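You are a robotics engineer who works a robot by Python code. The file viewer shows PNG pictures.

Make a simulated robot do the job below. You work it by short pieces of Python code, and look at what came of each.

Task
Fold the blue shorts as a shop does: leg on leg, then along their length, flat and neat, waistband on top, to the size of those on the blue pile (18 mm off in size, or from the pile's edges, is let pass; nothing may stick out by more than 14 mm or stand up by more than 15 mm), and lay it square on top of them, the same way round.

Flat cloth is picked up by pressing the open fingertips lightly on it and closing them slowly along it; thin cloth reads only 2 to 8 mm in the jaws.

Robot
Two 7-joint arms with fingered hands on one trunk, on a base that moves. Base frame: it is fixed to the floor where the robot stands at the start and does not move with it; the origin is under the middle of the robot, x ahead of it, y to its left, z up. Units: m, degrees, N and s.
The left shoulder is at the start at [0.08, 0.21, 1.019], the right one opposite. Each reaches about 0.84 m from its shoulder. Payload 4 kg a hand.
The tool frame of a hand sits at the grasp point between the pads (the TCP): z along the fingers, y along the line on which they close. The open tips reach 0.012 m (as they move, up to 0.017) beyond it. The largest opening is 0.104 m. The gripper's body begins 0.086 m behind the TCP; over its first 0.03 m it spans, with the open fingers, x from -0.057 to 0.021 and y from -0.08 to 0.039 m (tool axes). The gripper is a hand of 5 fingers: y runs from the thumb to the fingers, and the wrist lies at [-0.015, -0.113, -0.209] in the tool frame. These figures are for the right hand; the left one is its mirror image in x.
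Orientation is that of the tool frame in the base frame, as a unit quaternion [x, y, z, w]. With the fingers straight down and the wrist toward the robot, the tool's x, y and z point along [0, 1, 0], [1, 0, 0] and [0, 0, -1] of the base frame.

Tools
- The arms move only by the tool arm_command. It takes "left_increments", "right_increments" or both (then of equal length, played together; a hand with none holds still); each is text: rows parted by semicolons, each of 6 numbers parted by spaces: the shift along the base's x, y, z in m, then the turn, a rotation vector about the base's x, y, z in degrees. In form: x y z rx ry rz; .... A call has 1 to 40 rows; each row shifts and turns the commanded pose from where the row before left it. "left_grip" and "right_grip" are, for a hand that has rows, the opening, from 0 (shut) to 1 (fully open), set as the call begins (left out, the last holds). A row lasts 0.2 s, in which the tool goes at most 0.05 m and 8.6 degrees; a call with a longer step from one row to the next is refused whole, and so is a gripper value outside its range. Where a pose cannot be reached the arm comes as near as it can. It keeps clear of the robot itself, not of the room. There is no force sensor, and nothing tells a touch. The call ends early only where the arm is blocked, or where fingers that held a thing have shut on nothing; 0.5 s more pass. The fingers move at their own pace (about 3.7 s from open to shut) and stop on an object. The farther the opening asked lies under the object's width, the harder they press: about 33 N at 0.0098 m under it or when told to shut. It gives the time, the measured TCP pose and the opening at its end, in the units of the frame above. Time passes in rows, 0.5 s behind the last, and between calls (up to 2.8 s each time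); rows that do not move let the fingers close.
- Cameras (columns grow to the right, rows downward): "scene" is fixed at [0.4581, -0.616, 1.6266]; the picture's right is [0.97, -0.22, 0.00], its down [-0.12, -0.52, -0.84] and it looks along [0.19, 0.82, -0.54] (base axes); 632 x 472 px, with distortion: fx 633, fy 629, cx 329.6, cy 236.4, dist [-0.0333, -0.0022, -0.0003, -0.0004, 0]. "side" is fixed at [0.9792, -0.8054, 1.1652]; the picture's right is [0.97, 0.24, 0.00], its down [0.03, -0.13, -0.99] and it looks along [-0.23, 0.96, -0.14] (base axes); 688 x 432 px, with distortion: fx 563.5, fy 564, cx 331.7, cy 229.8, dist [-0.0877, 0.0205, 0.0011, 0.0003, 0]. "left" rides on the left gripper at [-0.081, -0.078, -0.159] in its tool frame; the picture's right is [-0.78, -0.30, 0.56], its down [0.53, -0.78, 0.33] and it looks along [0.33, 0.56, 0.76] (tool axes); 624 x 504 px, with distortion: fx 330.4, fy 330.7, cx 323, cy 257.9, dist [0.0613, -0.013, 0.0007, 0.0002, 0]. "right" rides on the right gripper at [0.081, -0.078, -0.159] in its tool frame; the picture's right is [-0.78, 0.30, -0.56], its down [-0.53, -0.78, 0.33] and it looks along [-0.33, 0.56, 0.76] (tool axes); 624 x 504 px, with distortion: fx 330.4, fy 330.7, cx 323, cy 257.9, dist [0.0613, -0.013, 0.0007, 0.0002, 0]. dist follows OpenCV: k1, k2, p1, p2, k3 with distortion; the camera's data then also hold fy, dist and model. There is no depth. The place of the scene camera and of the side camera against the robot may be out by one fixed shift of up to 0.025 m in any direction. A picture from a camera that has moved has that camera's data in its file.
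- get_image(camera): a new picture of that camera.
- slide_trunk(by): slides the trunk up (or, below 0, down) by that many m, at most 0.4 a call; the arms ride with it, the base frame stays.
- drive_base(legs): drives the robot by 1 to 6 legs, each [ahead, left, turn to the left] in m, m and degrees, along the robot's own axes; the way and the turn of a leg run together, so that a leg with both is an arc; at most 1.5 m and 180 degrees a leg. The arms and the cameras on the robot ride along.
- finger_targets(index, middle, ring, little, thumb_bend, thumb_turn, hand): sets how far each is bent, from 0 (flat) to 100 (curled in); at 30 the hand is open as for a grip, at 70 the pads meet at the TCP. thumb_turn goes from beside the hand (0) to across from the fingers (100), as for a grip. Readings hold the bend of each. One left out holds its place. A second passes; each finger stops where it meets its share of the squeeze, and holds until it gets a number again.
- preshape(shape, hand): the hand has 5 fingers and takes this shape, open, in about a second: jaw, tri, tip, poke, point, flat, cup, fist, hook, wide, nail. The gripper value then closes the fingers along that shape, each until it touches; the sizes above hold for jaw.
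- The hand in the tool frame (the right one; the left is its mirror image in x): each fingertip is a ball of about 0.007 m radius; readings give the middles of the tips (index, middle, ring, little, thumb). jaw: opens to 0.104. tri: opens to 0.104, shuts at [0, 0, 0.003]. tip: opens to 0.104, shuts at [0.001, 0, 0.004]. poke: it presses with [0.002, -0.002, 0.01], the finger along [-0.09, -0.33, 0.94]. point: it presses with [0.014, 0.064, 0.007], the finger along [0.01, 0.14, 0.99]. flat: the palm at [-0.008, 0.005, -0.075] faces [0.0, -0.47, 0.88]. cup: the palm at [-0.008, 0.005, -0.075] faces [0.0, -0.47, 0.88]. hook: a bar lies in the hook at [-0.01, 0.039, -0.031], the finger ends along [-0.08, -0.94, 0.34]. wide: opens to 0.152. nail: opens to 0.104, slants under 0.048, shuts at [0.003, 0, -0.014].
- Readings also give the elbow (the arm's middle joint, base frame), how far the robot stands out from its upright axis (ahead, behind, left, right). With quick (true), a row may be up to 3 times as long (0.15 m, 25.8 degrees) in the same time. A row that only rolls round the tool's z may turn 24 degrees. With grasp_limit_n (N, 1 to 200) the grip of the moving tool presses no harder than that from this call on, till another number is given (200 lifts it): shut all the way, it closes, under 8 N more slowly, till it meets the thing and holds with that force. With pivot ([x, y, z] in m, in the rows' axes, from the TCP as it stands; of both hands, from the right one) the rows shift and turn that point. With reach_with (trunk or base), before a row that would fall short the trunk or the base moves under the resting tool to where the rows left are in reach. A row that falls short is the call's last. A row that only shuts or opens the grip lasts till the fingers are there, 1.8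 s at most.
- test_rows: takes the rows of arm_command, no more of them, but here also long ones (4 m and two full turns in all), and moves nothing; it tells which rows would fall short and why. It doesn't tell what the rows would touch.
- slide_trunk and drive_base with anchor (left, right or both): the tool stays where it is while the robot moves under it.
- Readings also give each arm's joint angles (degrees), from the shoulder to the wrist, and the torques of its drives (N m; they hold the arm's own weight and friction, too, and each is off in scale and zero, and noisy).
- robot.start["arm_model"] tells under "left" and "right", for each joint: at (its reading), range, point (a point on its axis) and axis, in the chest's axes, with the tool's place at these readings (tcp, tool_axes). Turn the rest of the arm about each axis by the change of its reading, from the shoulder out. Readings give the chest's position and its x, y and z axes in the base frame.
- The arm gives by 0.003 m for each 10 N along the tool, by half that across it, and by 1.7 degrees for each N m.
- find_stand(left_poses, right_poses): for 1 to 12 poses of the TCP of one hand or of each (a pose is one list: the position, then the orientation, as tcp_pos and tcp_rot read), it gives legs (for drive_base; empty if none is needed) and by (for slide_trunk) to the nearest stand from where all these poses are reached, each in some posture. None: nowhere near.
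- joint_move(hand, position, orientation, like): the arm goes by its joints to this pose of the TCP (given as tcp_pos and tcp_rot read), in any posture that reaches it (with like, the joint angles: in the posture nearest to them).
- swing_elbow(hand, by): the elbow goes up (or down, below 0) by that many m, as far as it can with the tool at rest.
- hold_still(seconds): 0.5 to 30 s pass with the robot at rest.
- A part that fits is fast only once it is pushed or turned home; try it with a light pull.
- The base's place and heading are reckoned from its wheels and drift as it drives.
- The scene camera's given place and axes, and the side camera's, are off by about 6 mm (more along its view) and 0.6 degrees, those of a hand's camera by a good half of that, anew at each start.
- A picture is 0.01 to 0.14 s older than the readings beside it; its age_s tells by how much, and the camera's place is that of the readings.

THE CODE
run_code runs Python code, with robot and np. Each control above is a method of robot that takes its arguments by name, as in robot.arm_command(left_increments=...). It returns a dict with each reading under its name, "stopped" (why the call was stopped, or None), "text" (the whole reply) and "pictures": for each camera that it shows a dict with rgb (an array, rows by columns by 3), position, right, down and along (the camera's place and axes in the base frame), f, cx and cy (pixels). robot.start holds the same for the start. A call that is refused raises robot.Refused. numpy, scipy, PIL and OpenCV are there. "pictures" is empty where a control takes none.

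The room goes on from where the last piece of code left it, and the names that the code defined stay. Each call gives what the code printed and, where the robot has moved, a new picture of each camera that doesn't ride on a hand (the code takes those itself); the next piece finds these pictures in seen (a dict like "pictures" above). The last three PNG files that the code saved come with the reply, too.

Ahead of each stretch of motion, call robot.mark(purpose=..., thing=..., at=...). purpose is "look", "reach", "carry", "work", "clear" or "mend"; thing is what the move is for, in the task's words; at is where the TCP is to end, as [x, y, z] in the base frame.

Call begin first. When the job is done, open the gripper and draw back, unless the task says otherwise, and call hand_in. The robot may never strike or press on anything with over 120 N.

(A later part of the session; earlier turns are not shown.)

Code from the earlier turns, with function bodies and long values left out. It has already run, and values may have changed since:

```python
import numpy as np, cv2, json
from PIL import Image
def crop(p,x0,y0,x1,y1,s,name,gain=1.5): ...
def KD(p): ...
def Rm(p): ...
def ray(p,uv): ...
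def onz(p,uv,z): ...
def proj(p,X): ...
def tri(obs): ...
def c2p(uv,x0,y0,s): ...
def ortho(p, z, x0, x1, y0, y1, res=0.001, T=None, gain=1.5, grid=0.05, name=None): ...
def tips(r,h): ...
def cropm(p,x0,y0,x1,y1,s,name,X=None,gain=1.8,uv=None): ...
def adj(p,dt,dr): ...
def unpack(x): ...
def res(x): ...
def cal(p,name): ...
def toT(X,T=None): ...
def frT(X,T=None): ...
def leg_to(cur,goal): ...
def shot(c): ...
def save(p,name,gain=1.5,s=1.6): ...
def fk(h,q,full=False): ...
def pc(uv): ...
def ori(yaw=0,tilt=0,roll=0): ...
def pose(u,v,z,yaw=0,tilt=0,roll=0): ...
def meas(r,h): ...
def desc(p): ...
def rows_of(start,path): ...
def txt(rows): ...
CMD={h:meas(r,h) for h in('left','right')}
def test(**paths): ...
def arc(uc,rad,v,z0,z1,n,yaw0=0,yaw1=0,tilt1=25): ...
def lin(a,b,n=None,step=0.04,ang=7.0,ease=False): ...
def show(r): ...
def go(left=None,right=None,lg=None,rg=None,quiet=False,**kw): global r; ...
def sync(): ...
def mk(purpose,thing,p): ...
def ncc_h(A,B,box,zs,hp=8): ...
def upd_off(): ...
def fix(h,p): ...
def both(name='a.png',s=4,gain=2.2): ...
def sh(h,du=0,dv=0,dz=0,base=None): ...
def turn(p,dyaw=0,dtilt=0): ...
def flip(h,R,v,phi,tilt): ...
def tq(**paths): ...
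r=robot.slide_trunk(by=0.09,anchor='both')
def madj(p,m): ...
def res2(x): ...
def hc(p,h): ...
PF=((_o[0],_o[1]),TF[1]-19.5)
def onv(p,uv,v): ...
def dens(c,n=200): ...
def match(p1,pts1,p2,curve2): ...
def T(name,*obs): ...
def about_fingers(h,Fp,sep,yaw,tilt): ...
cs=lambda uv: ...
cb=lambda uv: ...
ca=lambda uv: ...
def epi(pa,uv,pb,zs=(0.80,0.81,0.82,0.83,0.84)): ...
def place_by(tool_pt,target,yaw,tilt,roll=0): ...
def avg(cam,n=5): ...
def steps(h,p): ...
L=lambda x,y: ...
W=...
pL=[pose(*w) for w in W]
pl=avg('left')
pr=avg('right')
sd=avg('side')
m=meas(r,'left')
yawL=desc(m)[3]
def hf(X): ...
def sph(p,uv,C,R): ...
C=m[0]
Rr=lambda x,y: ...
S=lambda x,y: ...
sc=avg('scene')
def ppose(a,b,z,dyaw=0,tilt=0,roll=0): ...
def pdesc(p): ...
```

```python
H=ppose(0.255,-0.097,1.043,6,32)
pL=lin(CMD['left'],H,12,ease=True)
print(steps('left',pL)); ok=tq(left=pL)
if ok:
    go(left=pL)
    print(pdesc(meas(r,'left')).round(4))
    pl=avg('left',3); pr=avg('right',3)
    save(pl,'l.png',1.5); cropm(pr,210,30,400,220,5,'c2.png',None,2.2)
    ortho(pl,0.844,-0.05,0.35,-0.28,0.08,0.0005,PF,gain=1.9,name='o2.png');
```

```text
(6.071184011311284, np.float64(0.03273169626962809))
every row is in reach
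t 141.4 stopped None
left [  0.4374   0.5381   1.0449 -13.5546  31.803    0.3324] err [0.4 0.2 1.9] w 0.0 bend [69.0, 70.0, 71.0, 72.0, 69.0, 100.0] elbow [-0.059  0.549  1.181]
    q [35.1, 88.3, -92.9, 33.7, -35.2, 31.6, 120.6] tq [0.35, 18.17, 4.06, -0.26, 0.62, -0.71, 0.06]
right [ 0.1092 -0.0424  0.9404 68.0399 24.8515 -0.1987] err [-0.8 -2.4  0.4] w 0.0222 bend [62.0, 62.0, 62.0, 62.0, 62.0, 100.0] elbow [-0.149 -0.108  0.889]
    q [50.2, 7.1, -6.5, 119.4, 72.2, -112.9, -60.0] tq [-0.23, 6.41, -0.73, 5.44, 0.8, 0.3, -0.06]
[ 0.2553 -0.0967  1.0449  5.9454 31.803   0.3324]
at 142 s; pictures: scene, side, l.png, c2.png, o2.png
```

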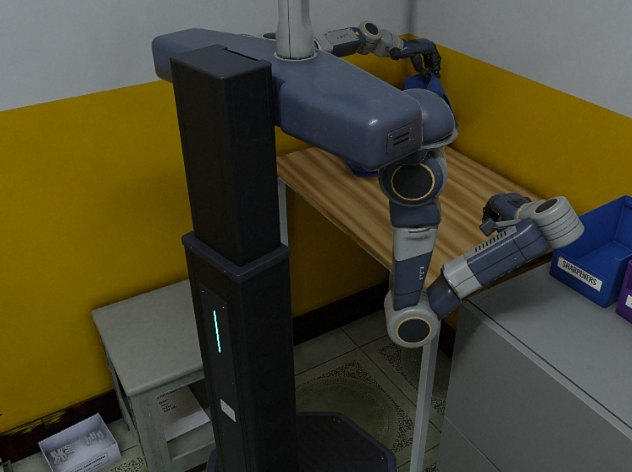

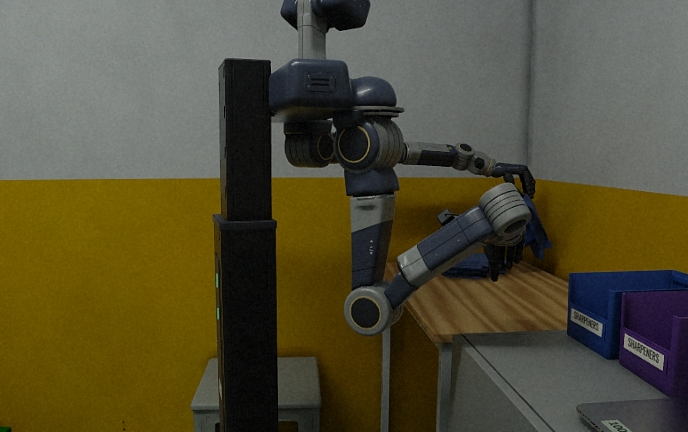

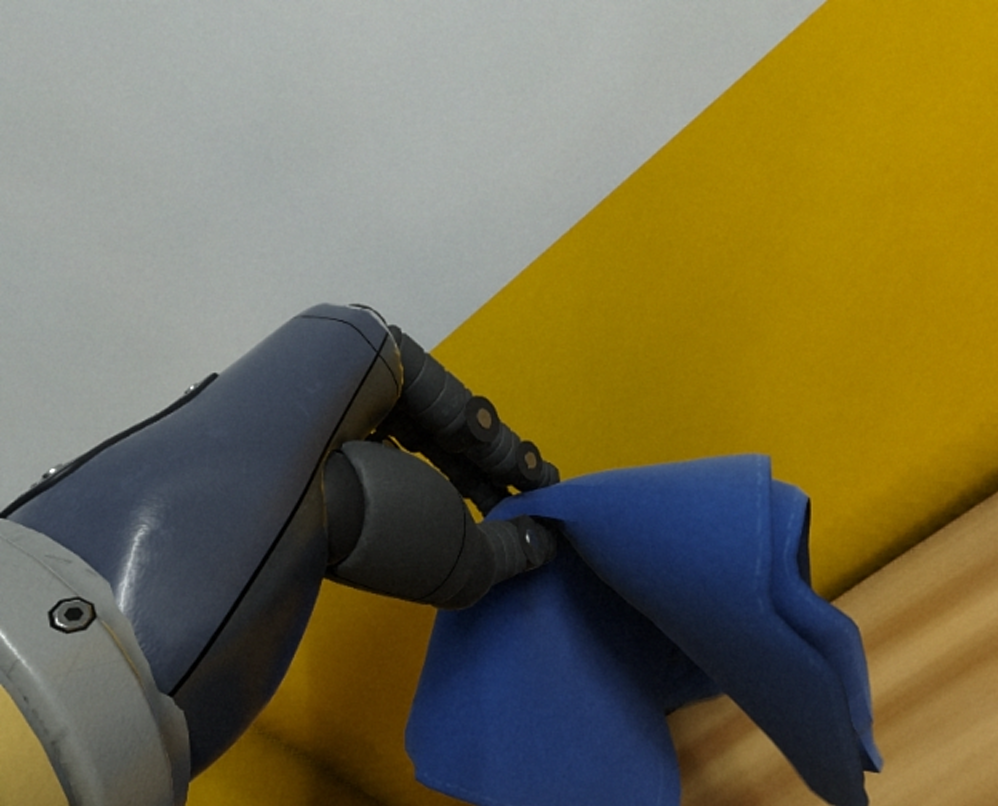

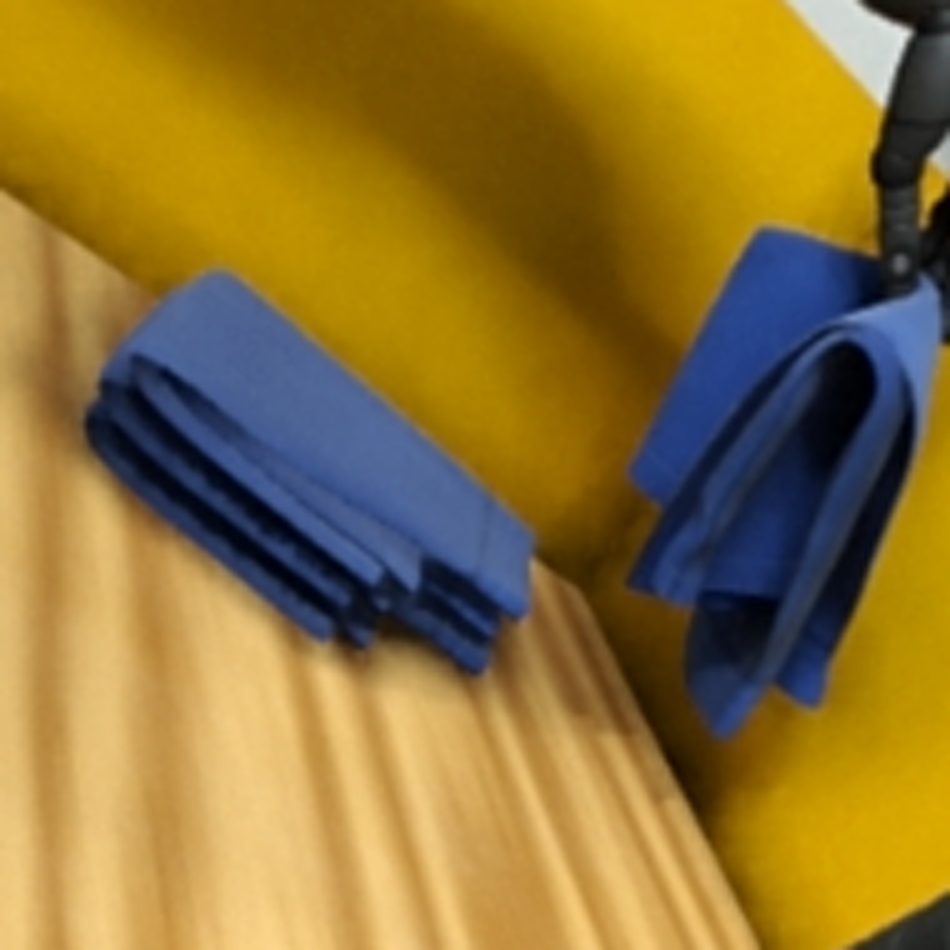

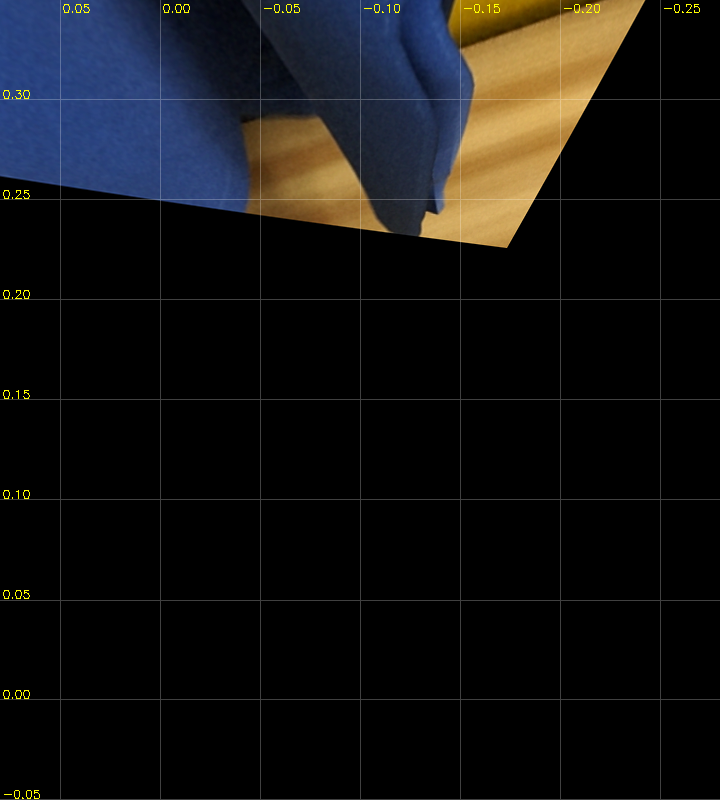

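```python
def onb(p,uv,b):
    dd=ray(p,uv)[0]; o=np.array(p['position']); ot=toT(o,PF); dt=toT(o+dd,PF)-ot
    return ot+dt*((b-ot[1])/dt[1])
def TP(name,*obs):
    X_,e=tri(list(obs)); y=toT(X_,PF); print(name,y.round(4),np.round(e,4)); return y
Rr=lambda x,y:(pr,c2p((x,y),210,30,5))
TP('inner leg hem out',(pl,pc((880,770))),Rr(690,604))
for nm,uv,bs in (('outer leg hem out',(628,585),(-0.16,-0.14)),('inseam hem',(630,470),(-0.08,-0.05)),('inner WO',(720,738),(-0.14,-0.12)),('top WO',(815,708),(-0.14,-0.12)),('FC',(765,228),(-0.05,-0.03)),('FO',(880,330),(-0.18,-0.17))):
    print(nm,[onb(*Rr(*uv),b).round(3) for b in bs])
print('pile pts',proj(pr,np.array([frT(x,PF) for x in ([0.196,0.002,0.844],[0.193,-0.126,0.844],[0,0,0.844],[0,-0.188,0.84])])), c2p((532,535),210,30,5),c2p((525,612),210,30,5),c2p((220,268),210,30,5))
sd=avg('side',3);cropm(sd,430,150,570,300,6,'c3.png',None,2.6);
```

```text
inner leg hem out [ 0.2318 -0.1496  0.8933] [0.0099 0.0099]
outer leg hem out [array([ 0.212, -0.16 ,  0.888]), array([ 0.216, -0.14 ,  0.884])]
inseam hem [array([ 0.197, -0.08 ,  0.911]), array([ 0.202, -0.05 ,  0.906])]
inner WO [array([ 0.297, -0.14 ,  0.857]), array([ 0.303, -0.12 ,  0.851])]
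top WO [array([ 0.321, -0.14 ,  0.895]), array([ 0.329, -0.12 ,  0.891])]
FC [array([ 0.184, -0.05 ,  1.02 ]), array([ 0.187, -0.03 ,  1.019])]
FO [array([ 0.221, -0.18 ,  1.027]), array([ 0.224, -0.17 ,  1.027])]
pile pts [[317.9069 136.2112]
 [316.1104 151.791 ]
 [253.0597  82.0585]
 [235.4428 100.1415]] [316.0, 136.6] [314.6, 152.0] [253.6, 83.2]
at 144 s; pictures: c3.png
```

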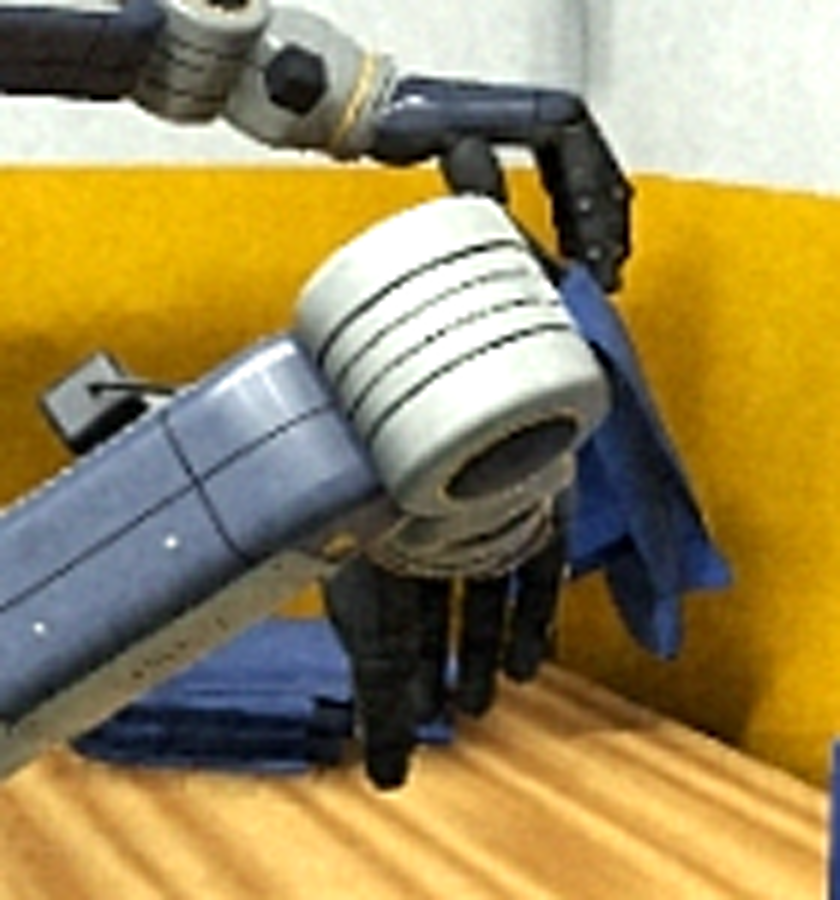

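```python
upd_off()
W=[(0.255,1.028,6,32),(0.255,1.008,5.5,32),(0.251,0.991,5,32),(0.240,0.978,4,32),(0.224,0.969,3,32),(0.206,0.963,2,33),(0.188,0.958,1.5,34),(0.170,0.952,1,35),(0.152,0.945,1,36),(0.135,0.937,1,37)]
pL=[fix('left',ppose(a,-0.098,z,dy,t)) for a,z,dy,t in W]
print(steps('left',pL)); ok=tq(left=pL)
if ok:
    go(left=pL)
    print(pdesc(meas(r,'left')).round(4))
    pl=avg('left',3); pr=avg('right',3)
    save(pl,'l.png',1.5); cropm(pr,210,30,400,220,5,'c2.png',None,2.2)
    sd=avg('side',3);cropm(sd,430,190,570,300,6,'c3.png',None,2.6);
```

```text
(1.414210029550854, np.float64(0.020000000000000018))
every row is in reach
t 146.2 stopped None
left [  0.323    0.5771   0.9368 -18.408   36.7673  -0.0638] err [-0.2  0.2  1.7] w 0.0 bend [69.0, 70.0, 71.0, 72.0, 69.0, 100.0] elbow [-0.167  0.584  1.081]
    q [57.0, 69.2, -85.1, 50.2, -33.4, 36.3, 95.8] tq [0.37, 14.91, 5.19, 2.11, 0.85, -0.07, -0.01]
right [ 0.1088 -0.042   0.9406 68.0399 24.8515 -0.1987] err [-1.2 -2.   0.6] w 0.0222 bend [62.0, 62.0, 62.0, 62.0, 62.0, 100.0] elbow [-0.149 -0.108  0.889]
    q [50.1, 7.2, -6.5, 119.3, 72.1, -112.8, -60.0] tq [-0.51, 6.56, -0.1, 5.3, 0.73, 0.41, -0.12]
[ 0.1344 -0.0981  0.9368  1.092  36.7673 -0.0638]
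at 146 s; pictures: scene, side, l.png, c2.png, c3.png
```

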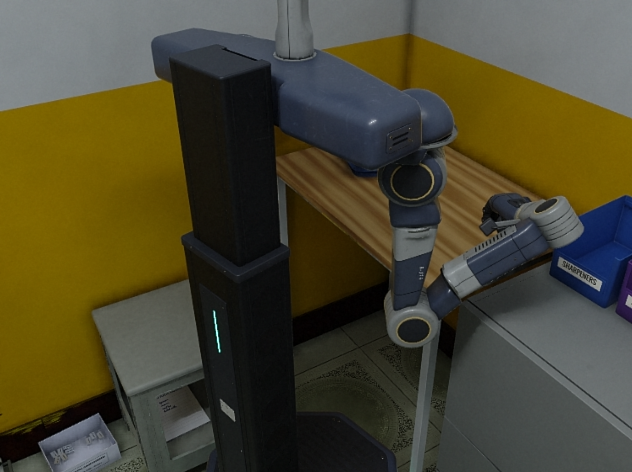

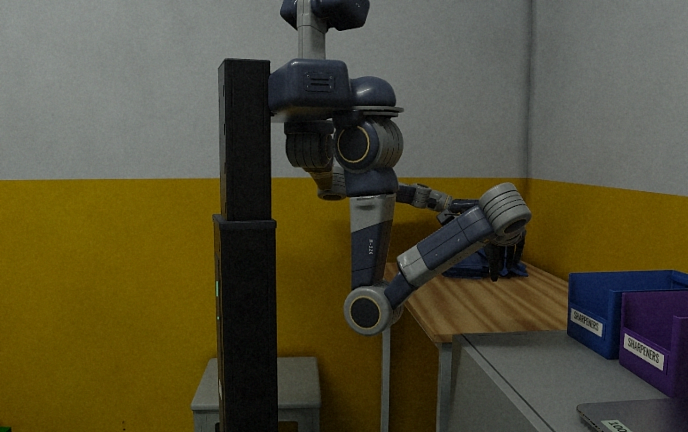

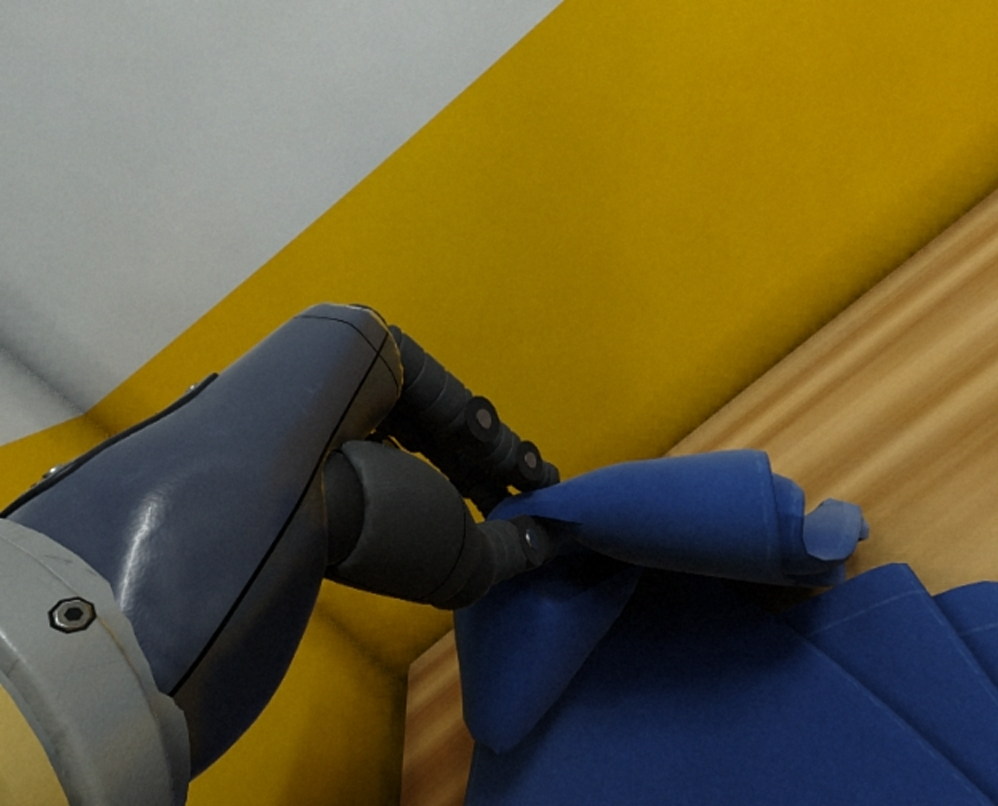

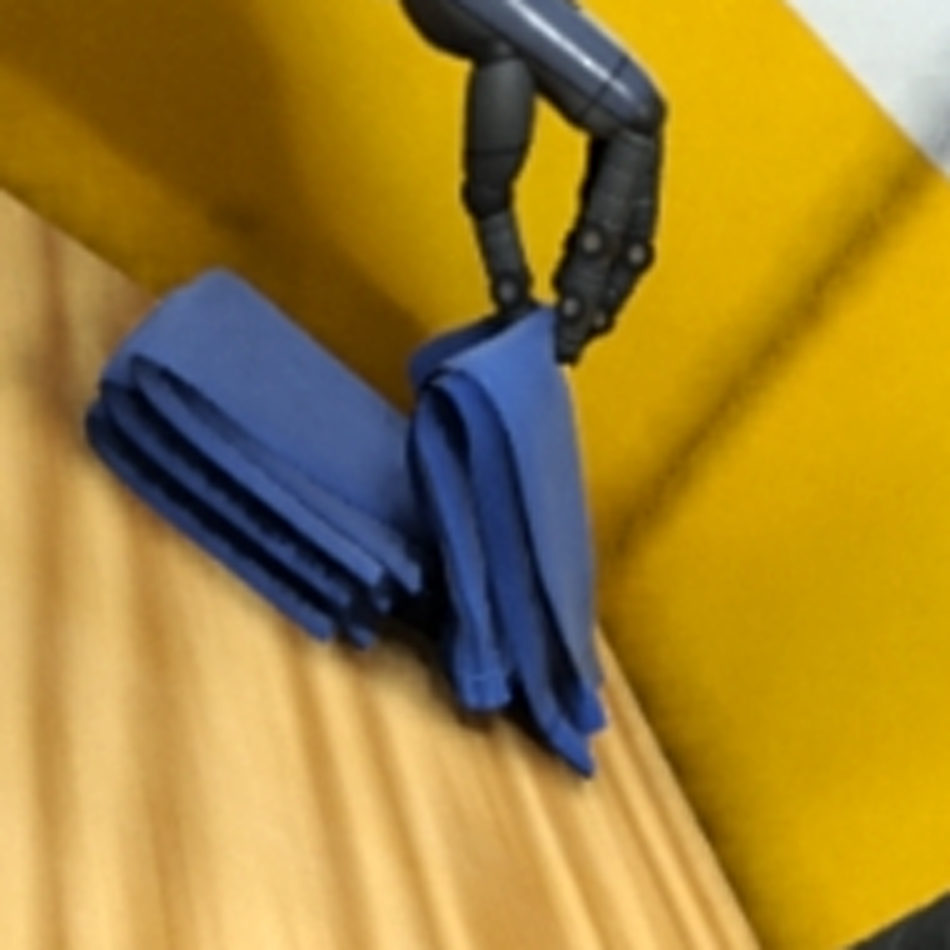

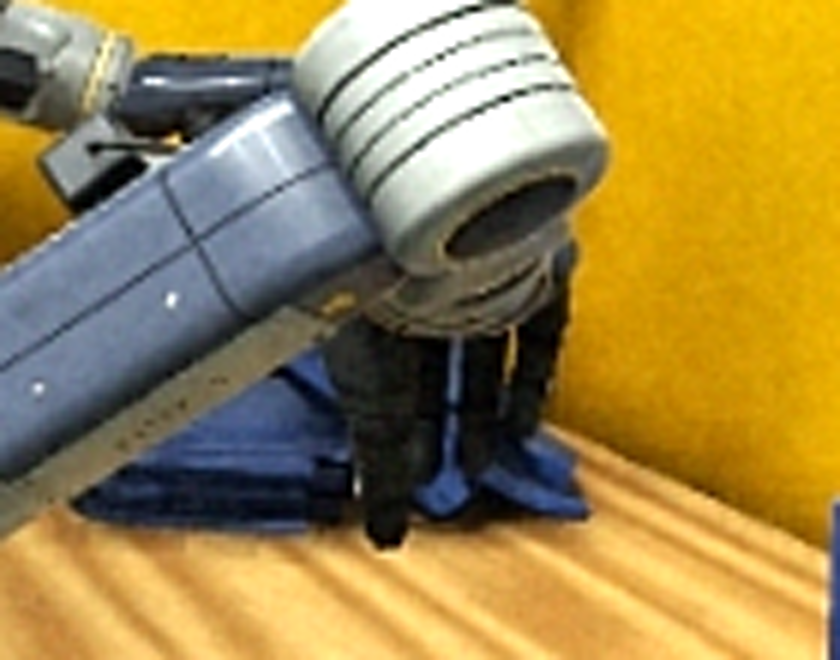

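```python
pl=avg('left',5)
cropm(pl,260,270,560,500,3.3,'c1.png',None,4.0) if False else None
im=pl['rgb'][270:504,250:570].astype(np.float32)/255; im=(np.clip(im*3.0,0,1)**0.6*255).astype(np.uint8)
Image.fromarray(cv2.resize(im,None,fx=3,fy=3,interpolation=cv2.INTER_CUBIC)).save('c1.png')
ortho(pl,0.844,-0.0,0.30,-0.25,0.05,0.0004,PF,gain=2.6,name='o2.png')
m=meas(r,'left'); yawL=desc(m)[3]
print('FC',sph(pl,pc((495,750)),m[0],0.095),'FO',sph(pl,pc((780,560)),m[0],0.09))
Rr=lambda x,y:(pr,c2p((x,y),210,30,5))
TP('hem out',(pl,pc((868,532))),Rr(500,708))
```

```text
FC [array([-0.095, -0.006,  0.003]), array([-0.035,  0.059, -0.066])] FO [array([-0.053, -0.068, -0.025]), array([-0.015, -0.064, -0.061])]
hem out [ 0.1901 -0.192   0.8143] [0.0077 0.0077]
at 146 s; pictures: c1.png, o2.png
```

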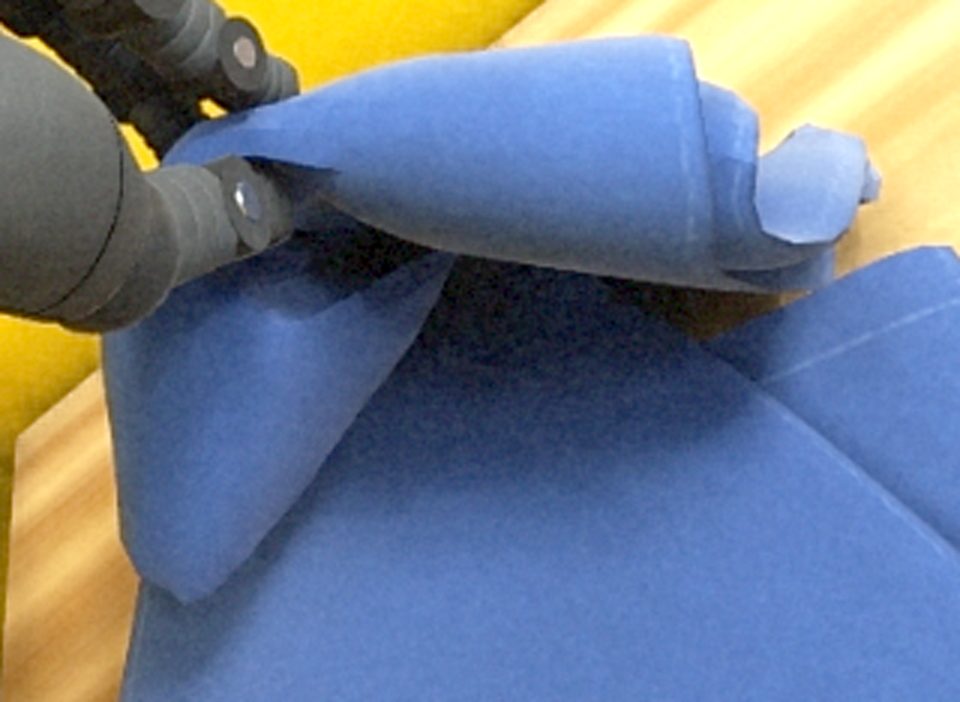

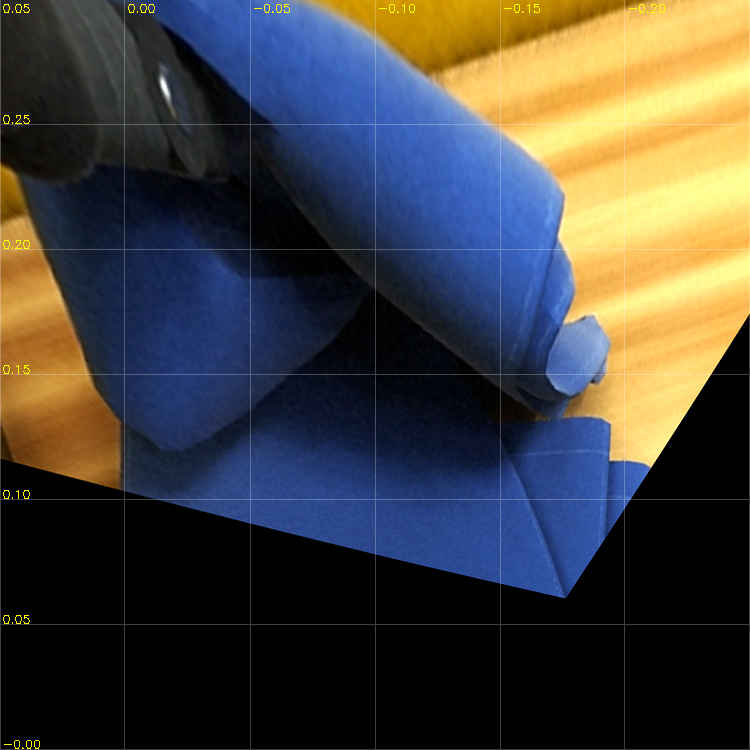

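```python
S=lambda x,y:(sd,np.array(c2p((x,y),430,190,6))+np.array([3.3,2.4]))
TP('inner WO',S(590,516),Rr(592,778)); TP('top WO',S(575,470),Rr(607,722)); TP('hem',S(455,515),Rr(490,712))
for nm,uv,zs in (('inner WO',(592,778),(0.803,0.81)),('hem',(465,712),(0.803,0.81,0.82))):
    print(nm,[toT(onz(pr,Rr(*uv)[1],z)[0],PF).round(3) for z in zs])
Lc=lambda x,y:c2p((x,y),250,270,3)
for nm,uv in (('FC',(190,600)),('edge mid',(330,455)),('edge',(415,340)),('edge end',(450,258)),('fold low FO',(815,290)),('hem',(878,185))):
    print(nm,[toT(onz(pl,Lc(*uv),z)[0],PF).round(3) for z in (0.81,0.846,0.86,0.88)])
print('cam',toT(np.array(pl['position']),PF))
pr=avg('right',6)
im=pr['rgb'][80:200,270:350].astype(np.float32)/255; im=(np.clip(im*2.5,0,1)**0.65*255).astype(np.uint8)
Image.fromarray(cv2.resize(im,None,fx=8,fy=8,interpolation=cv2.INTER_CUBIC)).save('c2.png')
pl=avg('left',12)
im=pl['rgb'][310:490,270:450].astype(np.float32)/255; im=(np.clip(im*4.0,0,1)**0.55*255).astype(np.uint8)
Image.fromarray(cv2.resize(im,None,fx=5,fy=5,interpolation=cv2.INTER_CUBIC)).save('c1.png')
```

```text
inner WO [ 0.264  -0.1335  0.8011] [0.0002 0.0002]
top WO [ 0.2574 -0.1112  0.8204] [0.0002 0.0002]
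hem [ 0.1967 -0.1697  0.8068] [0.0017 0.0017]
inner WO [array([ 0.262, -0.14 ,  0.803]), array([ 0.256, -0.161,  0.81 ])]
hem [array([ 0.188, -0.175,  0.803]), array([ 0.184, -0.195,  0.81 ]), array([ 0.178, -0.224,  0.82 ])]
FC [array([0.149, 0.016, 0.81 ]), array([ 0.118, -0.018,  0.846]), array([ 0.107, -0.032,  0.86 ]), array([ 0.09 , -0.051,  0.88 ])]
edge mid [array([ 0.175, -0.032,  0.81 ]), array([ 0.139, -0.058,  0.846]), array([ 0.126, -0.069,  0.86 ]), array([ 0.106, -0.083,  0.88 ])]
edge [array([ 0.201, -0.064,  0.81 ]), array([ 0.161, -0.084,  0.846]), array([ 0.146, -0.092,  0.86 ]), array([ 0.124, -0.104,  0.88 ])]
edge end [array([ 0.226, -0.08 ,  0.81 ]), array([ 0.182, -0.097,  0.846]), array([ 0.165, -0.104,  0.86 ]), array([ 0.141, -0.114,  0.88 ])]
fold low FO [array([ 0.163, -0.169,  0.81 ]), array([ 0.13 , -0.171,  0.846]), array([ 0.117, -0.172,  0.86 ]), array([ 0.099, -0.173,  0.88 ])]
hem [array([ 0.184, -0.193,  0.81 ]), array([ 0.148, -0.191,  0.846]), array([ 0.133, -0.19 ,  0.86 ]), array([ 0.113, -0.189,  0.88 ])]
cam [-0.0265 -0.1819  1.0165]
at 146 s; pictures: c2.png, c1.png
```

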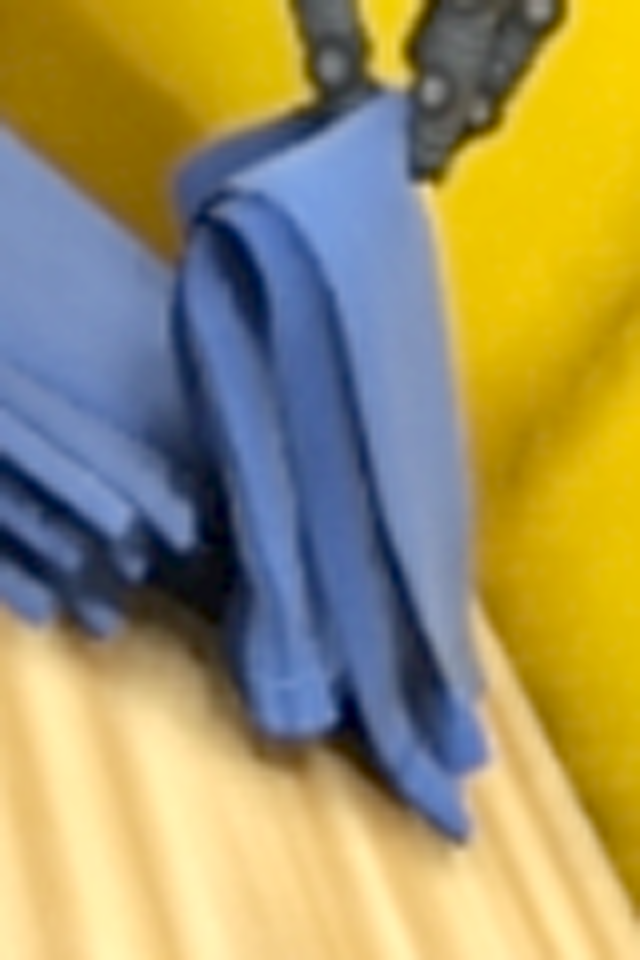

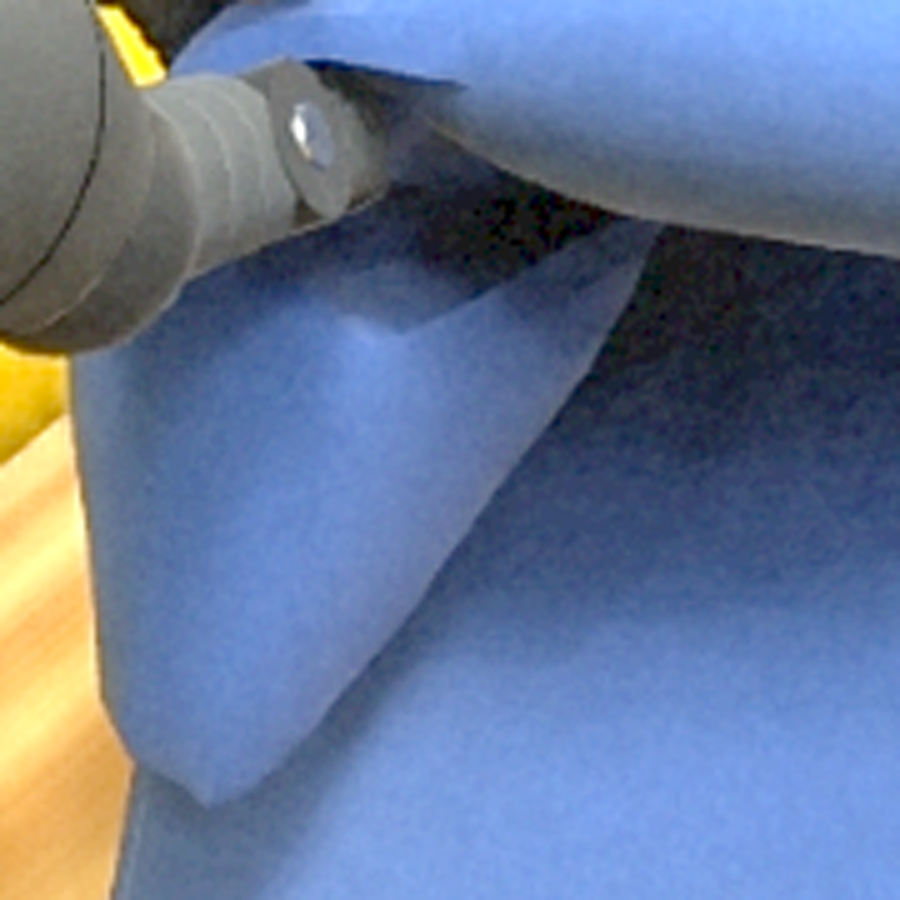

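```python
W=[(0.148,0.948,1,36),(0.168,0.964,1,35),(0.188,0.981,1,34),(0.204,0.996,1,33),(0.213,1.005,1,33)]
pL=[fix('left',ppose(a,-0.098,z,dy,t)) for a,z,dy,t in W]
print(steps('left',pL)); ok=tq(left=pL)
mk('mend','blue shorts',pL[-1])
def enh(p,x0,y0,x1,y1,s,name,g=3.0,gam=0.6):
    im=p['rgb'][y0:y1,x0:x1].astype(np.float32)/255; im=(np.clip(im*g,0,1)**gam*255).astype(np.uint8)
    Image.fromarray(cv2.resize(im,None,fx=s,fy=s,interpolation=cv2.INTER_CUBIC)).save(name)
if ok:
    go(left=pL)
    print(pdesc(meas(r,'left')).round(4))
    pl=avg('left',4); pr=avg('right',4)
    enh(pl,230,260,600,504,2.7,'l.png'); cropm(pr,210,30,400,220,5,'c2.png',None,2.2)
    sd=avg('side',3);cropm(sd,430,170,570,300,6,'c3.png',None,2.6);
```

```text
(1.0000038482226816, np.float64(0.026248809496813474))
every row is in reach
t 147.7 stopped None
left [  0.397    0.5516   1.0046 -18.6382  32.6922  -0.1577] err [0.3 0.7 1.5] w 0.0 bend [69.0, 70.0, 71.0, 72.0, 69.0, 100.0] elbow [-0.091  0.568  1.146]
    q [42.1, 81.9, -88.2, 37.9, -33.2, 37.0, 109.0] tq [0.78, 17.02, 4.81, 1.2, 0.86, -0.56, -0.02]
right [ 0.1092 -0.0423  0.9404 68.0399 24.8515 -0.1987] err [-0.8 -2.3  0.4] w 0.0222 bend [62.0, 62.0, 62.0, 62.0, 62.0, 100.0] elbow [-0.149 -0.108  0.889]
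    q [50.2, 7.1, -6.5, 119.4, 72.1, -112.9, -60.0] tq [-0.53, 5.97, -0.25, 5.01, 0.85, 0.39, 0.03]
[ 0.2127 -0.0975  1.0046  0.8618 32.6922 -0.1577]
at 149 s; pictures: scene, side, l.png, c2.png, c3.png
```

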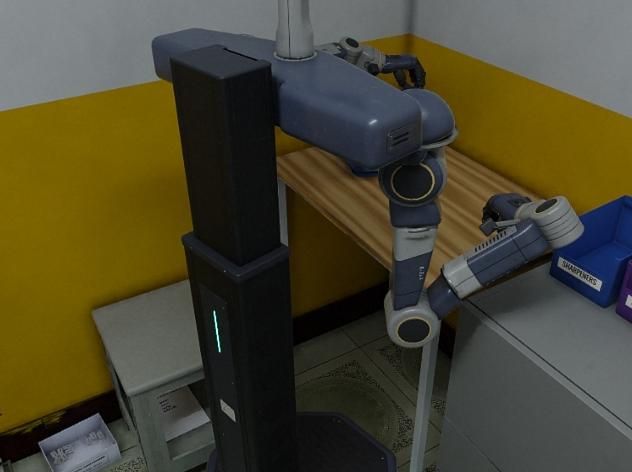

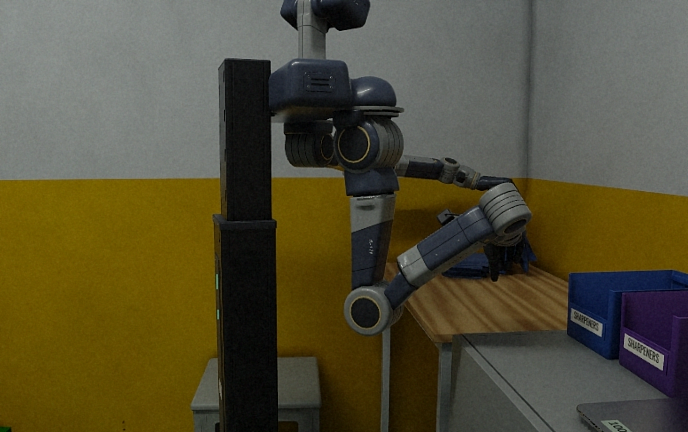

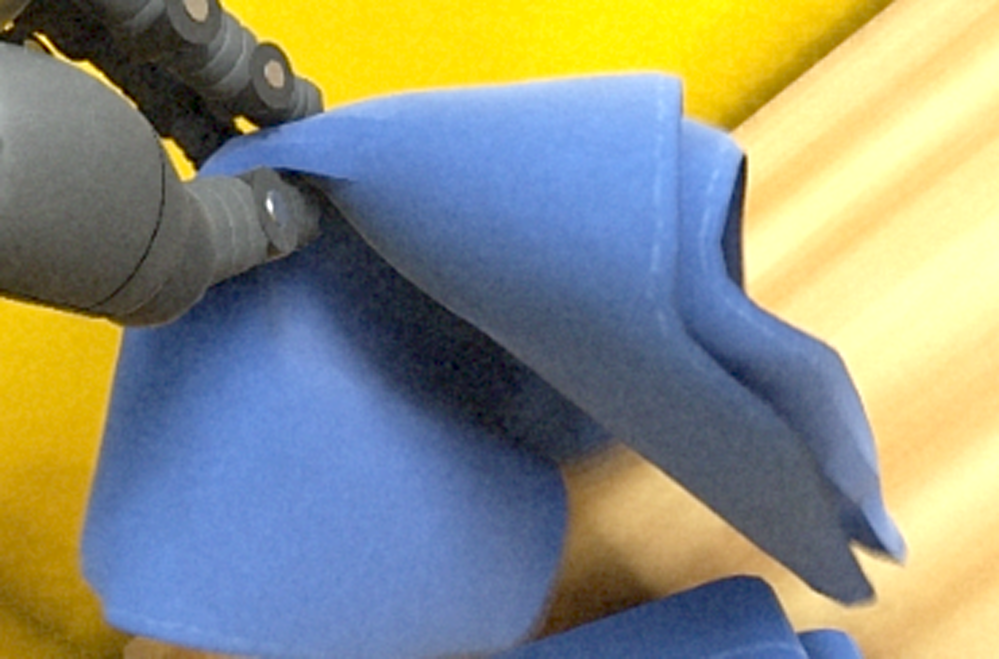

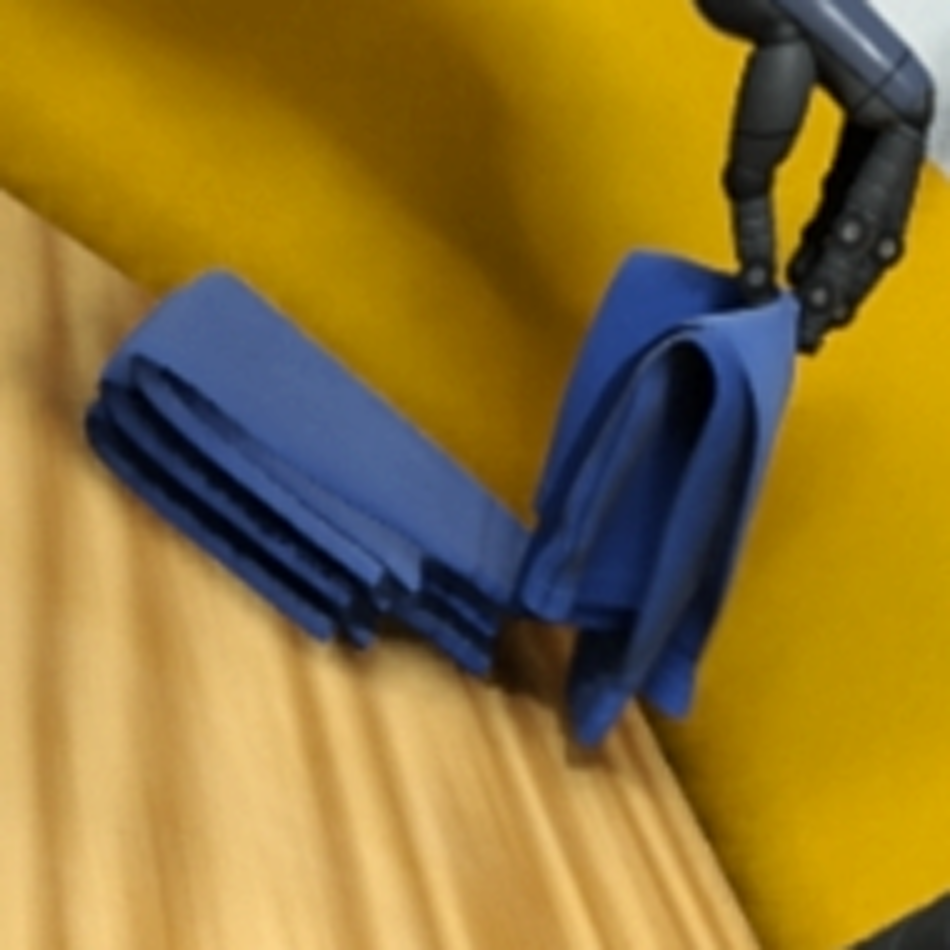

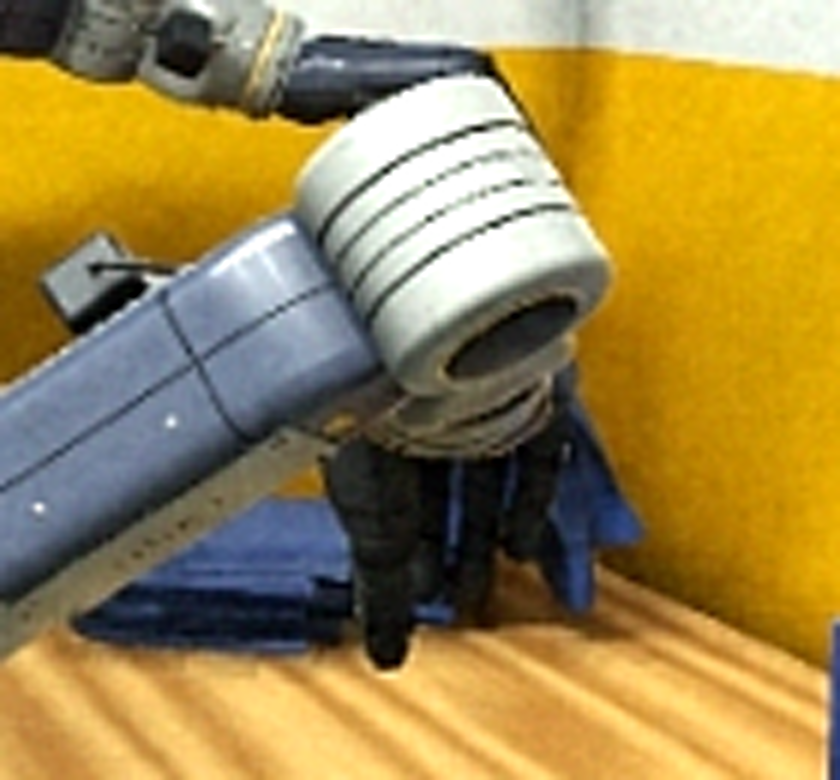

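```python
Lc=lambda x,y:(pl,c2p((x,y),230,260,2.7)); Rr=lambda x,y:(pr,c2p((x,y),210,30,5))
TP('FC',Lc(108,620),Rr(632,255))
TP('inseam',Lc(505,657),Rr(533,520))
TP('outer hem',Lc(850,604),Rr(518,603))
TP('inner hem',Lc(903,560),Rr(562,622))
for nm,uv in (('inseam corner',(505,657)),('hem mid-in',(565,500)),('hem mid',(600,450))):
    print(nm,[toT(onz(pl,Lc(*uv)[1],z)[0],PF).round(3) for z in (0.85,0.86,0.87,0.88,0.89)])
ortho(pl,0.844,0.05,0.35,-0.25,0.05,0.0004,PF,gain=2.6,name='o2.png');
```

```text
FC [ 0.1455 -0.0444  0.9747] [0.0002 0.0002]
inseam [ 0.1786 -0.0664  0.8627] [0.0012 0.0012]
outer hem [ 0.1808 -0.1431  0.8468] [0.0017 0.0017]
inner hem [ 0.1913 -0.1583  0.8533] [0.0094 0.0094]
inseam corner [array([ 0.187, -0.06 ,  0.85 ]), array([ 0.181, -0.065,  0.86 ]), array([ 0.176, -0.07 ,  0.87 ]), array([ 0.171, -0.075,  0.88 ]), array([ 0.166, -0.08 ,  0.89 ])]
hem mid-in [array([ 0.218, -0.087,  0.85 ]), array([ 0.212, -0.091,  0.86 ]), array([ 0.205, -0.094,  0.87 ]), array([ 0.199, -0.098,  0.88 ]), array([ 0.192, -0.102,  0.89 ])]
hem mid [array([ 0.228, -0.101,  0.85 ]), array([ 0.221, -0.104,  0.86 ]), array([ 0.214, -0.107,  0.87 ]), array([ 0.207, -0.111,  0.88 ]), array([ 0.2  , -0.114,  0.89 ])]
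at 149 s; pictures: o2.png
```

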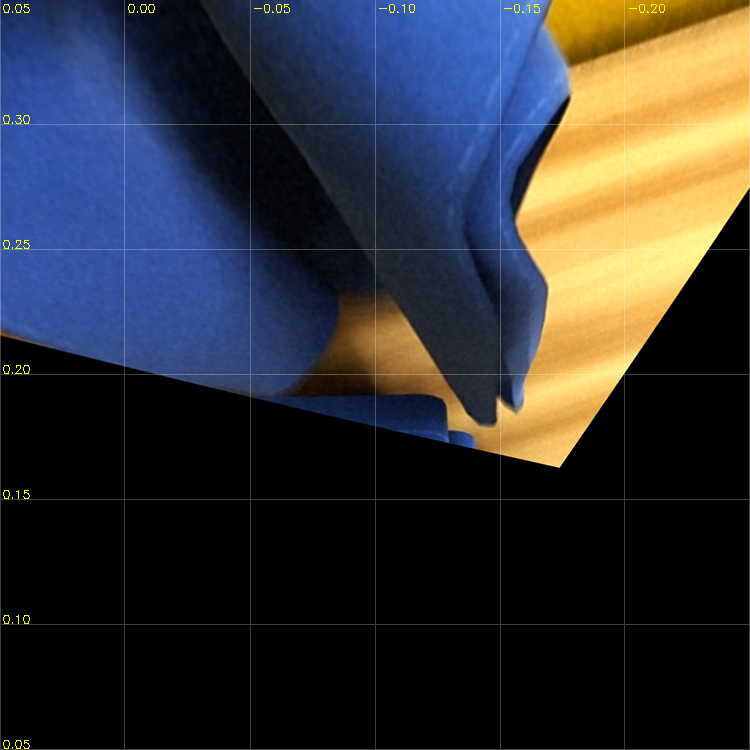

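```python
W=[(0.211,-0.100,0.994,1,33),(0.208,-0.105,0.983,0,33),(0.202,-0.117,0.976,-1,33),(0.193,-0.129,0.970,-1,33),(0.181,-0.137,0.963,-1,34),(0.166,-0.139,0.955,0,35),(0.150,-0.136,0.946,1,36),(0.136,-0.131,0.937,2,37)]
pL=[fix('left',ppose(*w)) for w in W]
print(steps('left',pL)); ok=tq(left=pL)
mk('carry','blue shorts',ppose(0.02,-0.099,0.87))
if ok:
    go(left=pL)
    print(pdesc(meas(r,'left')).round(4))
    pl=avg('left',6); pr=avg('right',4)
    enh(pl,230,260,600,504,2.7,'l.png'); cropm(pr,210,30,400,220,5,'c2.png',None,2.2)
    ortho(pl,0.844,0.0,0.30,-0.25,0.05,0.0004,PF,gain=2.6,name='o2.png');
```

```text
(1.4142100295508477, np.float64(0.018601075237738393))
every row is in reach
t 151.7 stopped None
left [  0.3125   0.5455   0.937  -17.8305  37.0236  -0.0013] err [-0.6  0.1  1.9] w 0.0 bend [69.0, 70.0, 71.0, 72.0, 69.0, 100.0] elbow [-0.186  0.588  1.08 ]
    q [60.9, 68.6, -89.0, 60.9, -35.4, 28.7, 99.6] tq [0.18, 14.07, 5.43, 2.04, 0.64, -0.19, 0.02]
right [ 0.109  -0.0422  0.9405 68.0399 24.8515 -0.1987] err [-1.  -2.2  0.5] w 0.0222 bend [62.0, 62.0, 62.0, 62.0, 62.0, 100.0] elbow [-0.149 -0.108  0.889]
    q [50.1, 7.2, -6.6, 119.3, 72.1, -112.8, -60.0] tq [-0.4, 6.55, -0.23, 5.0, 0.72, 0.37, -0.08]
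[ 0.1351 -0.1314  0.937   1.6695 37.0236 -0.0013]
at 152 s; pictures: scene, side, l.png, c2.png, o2.png
```

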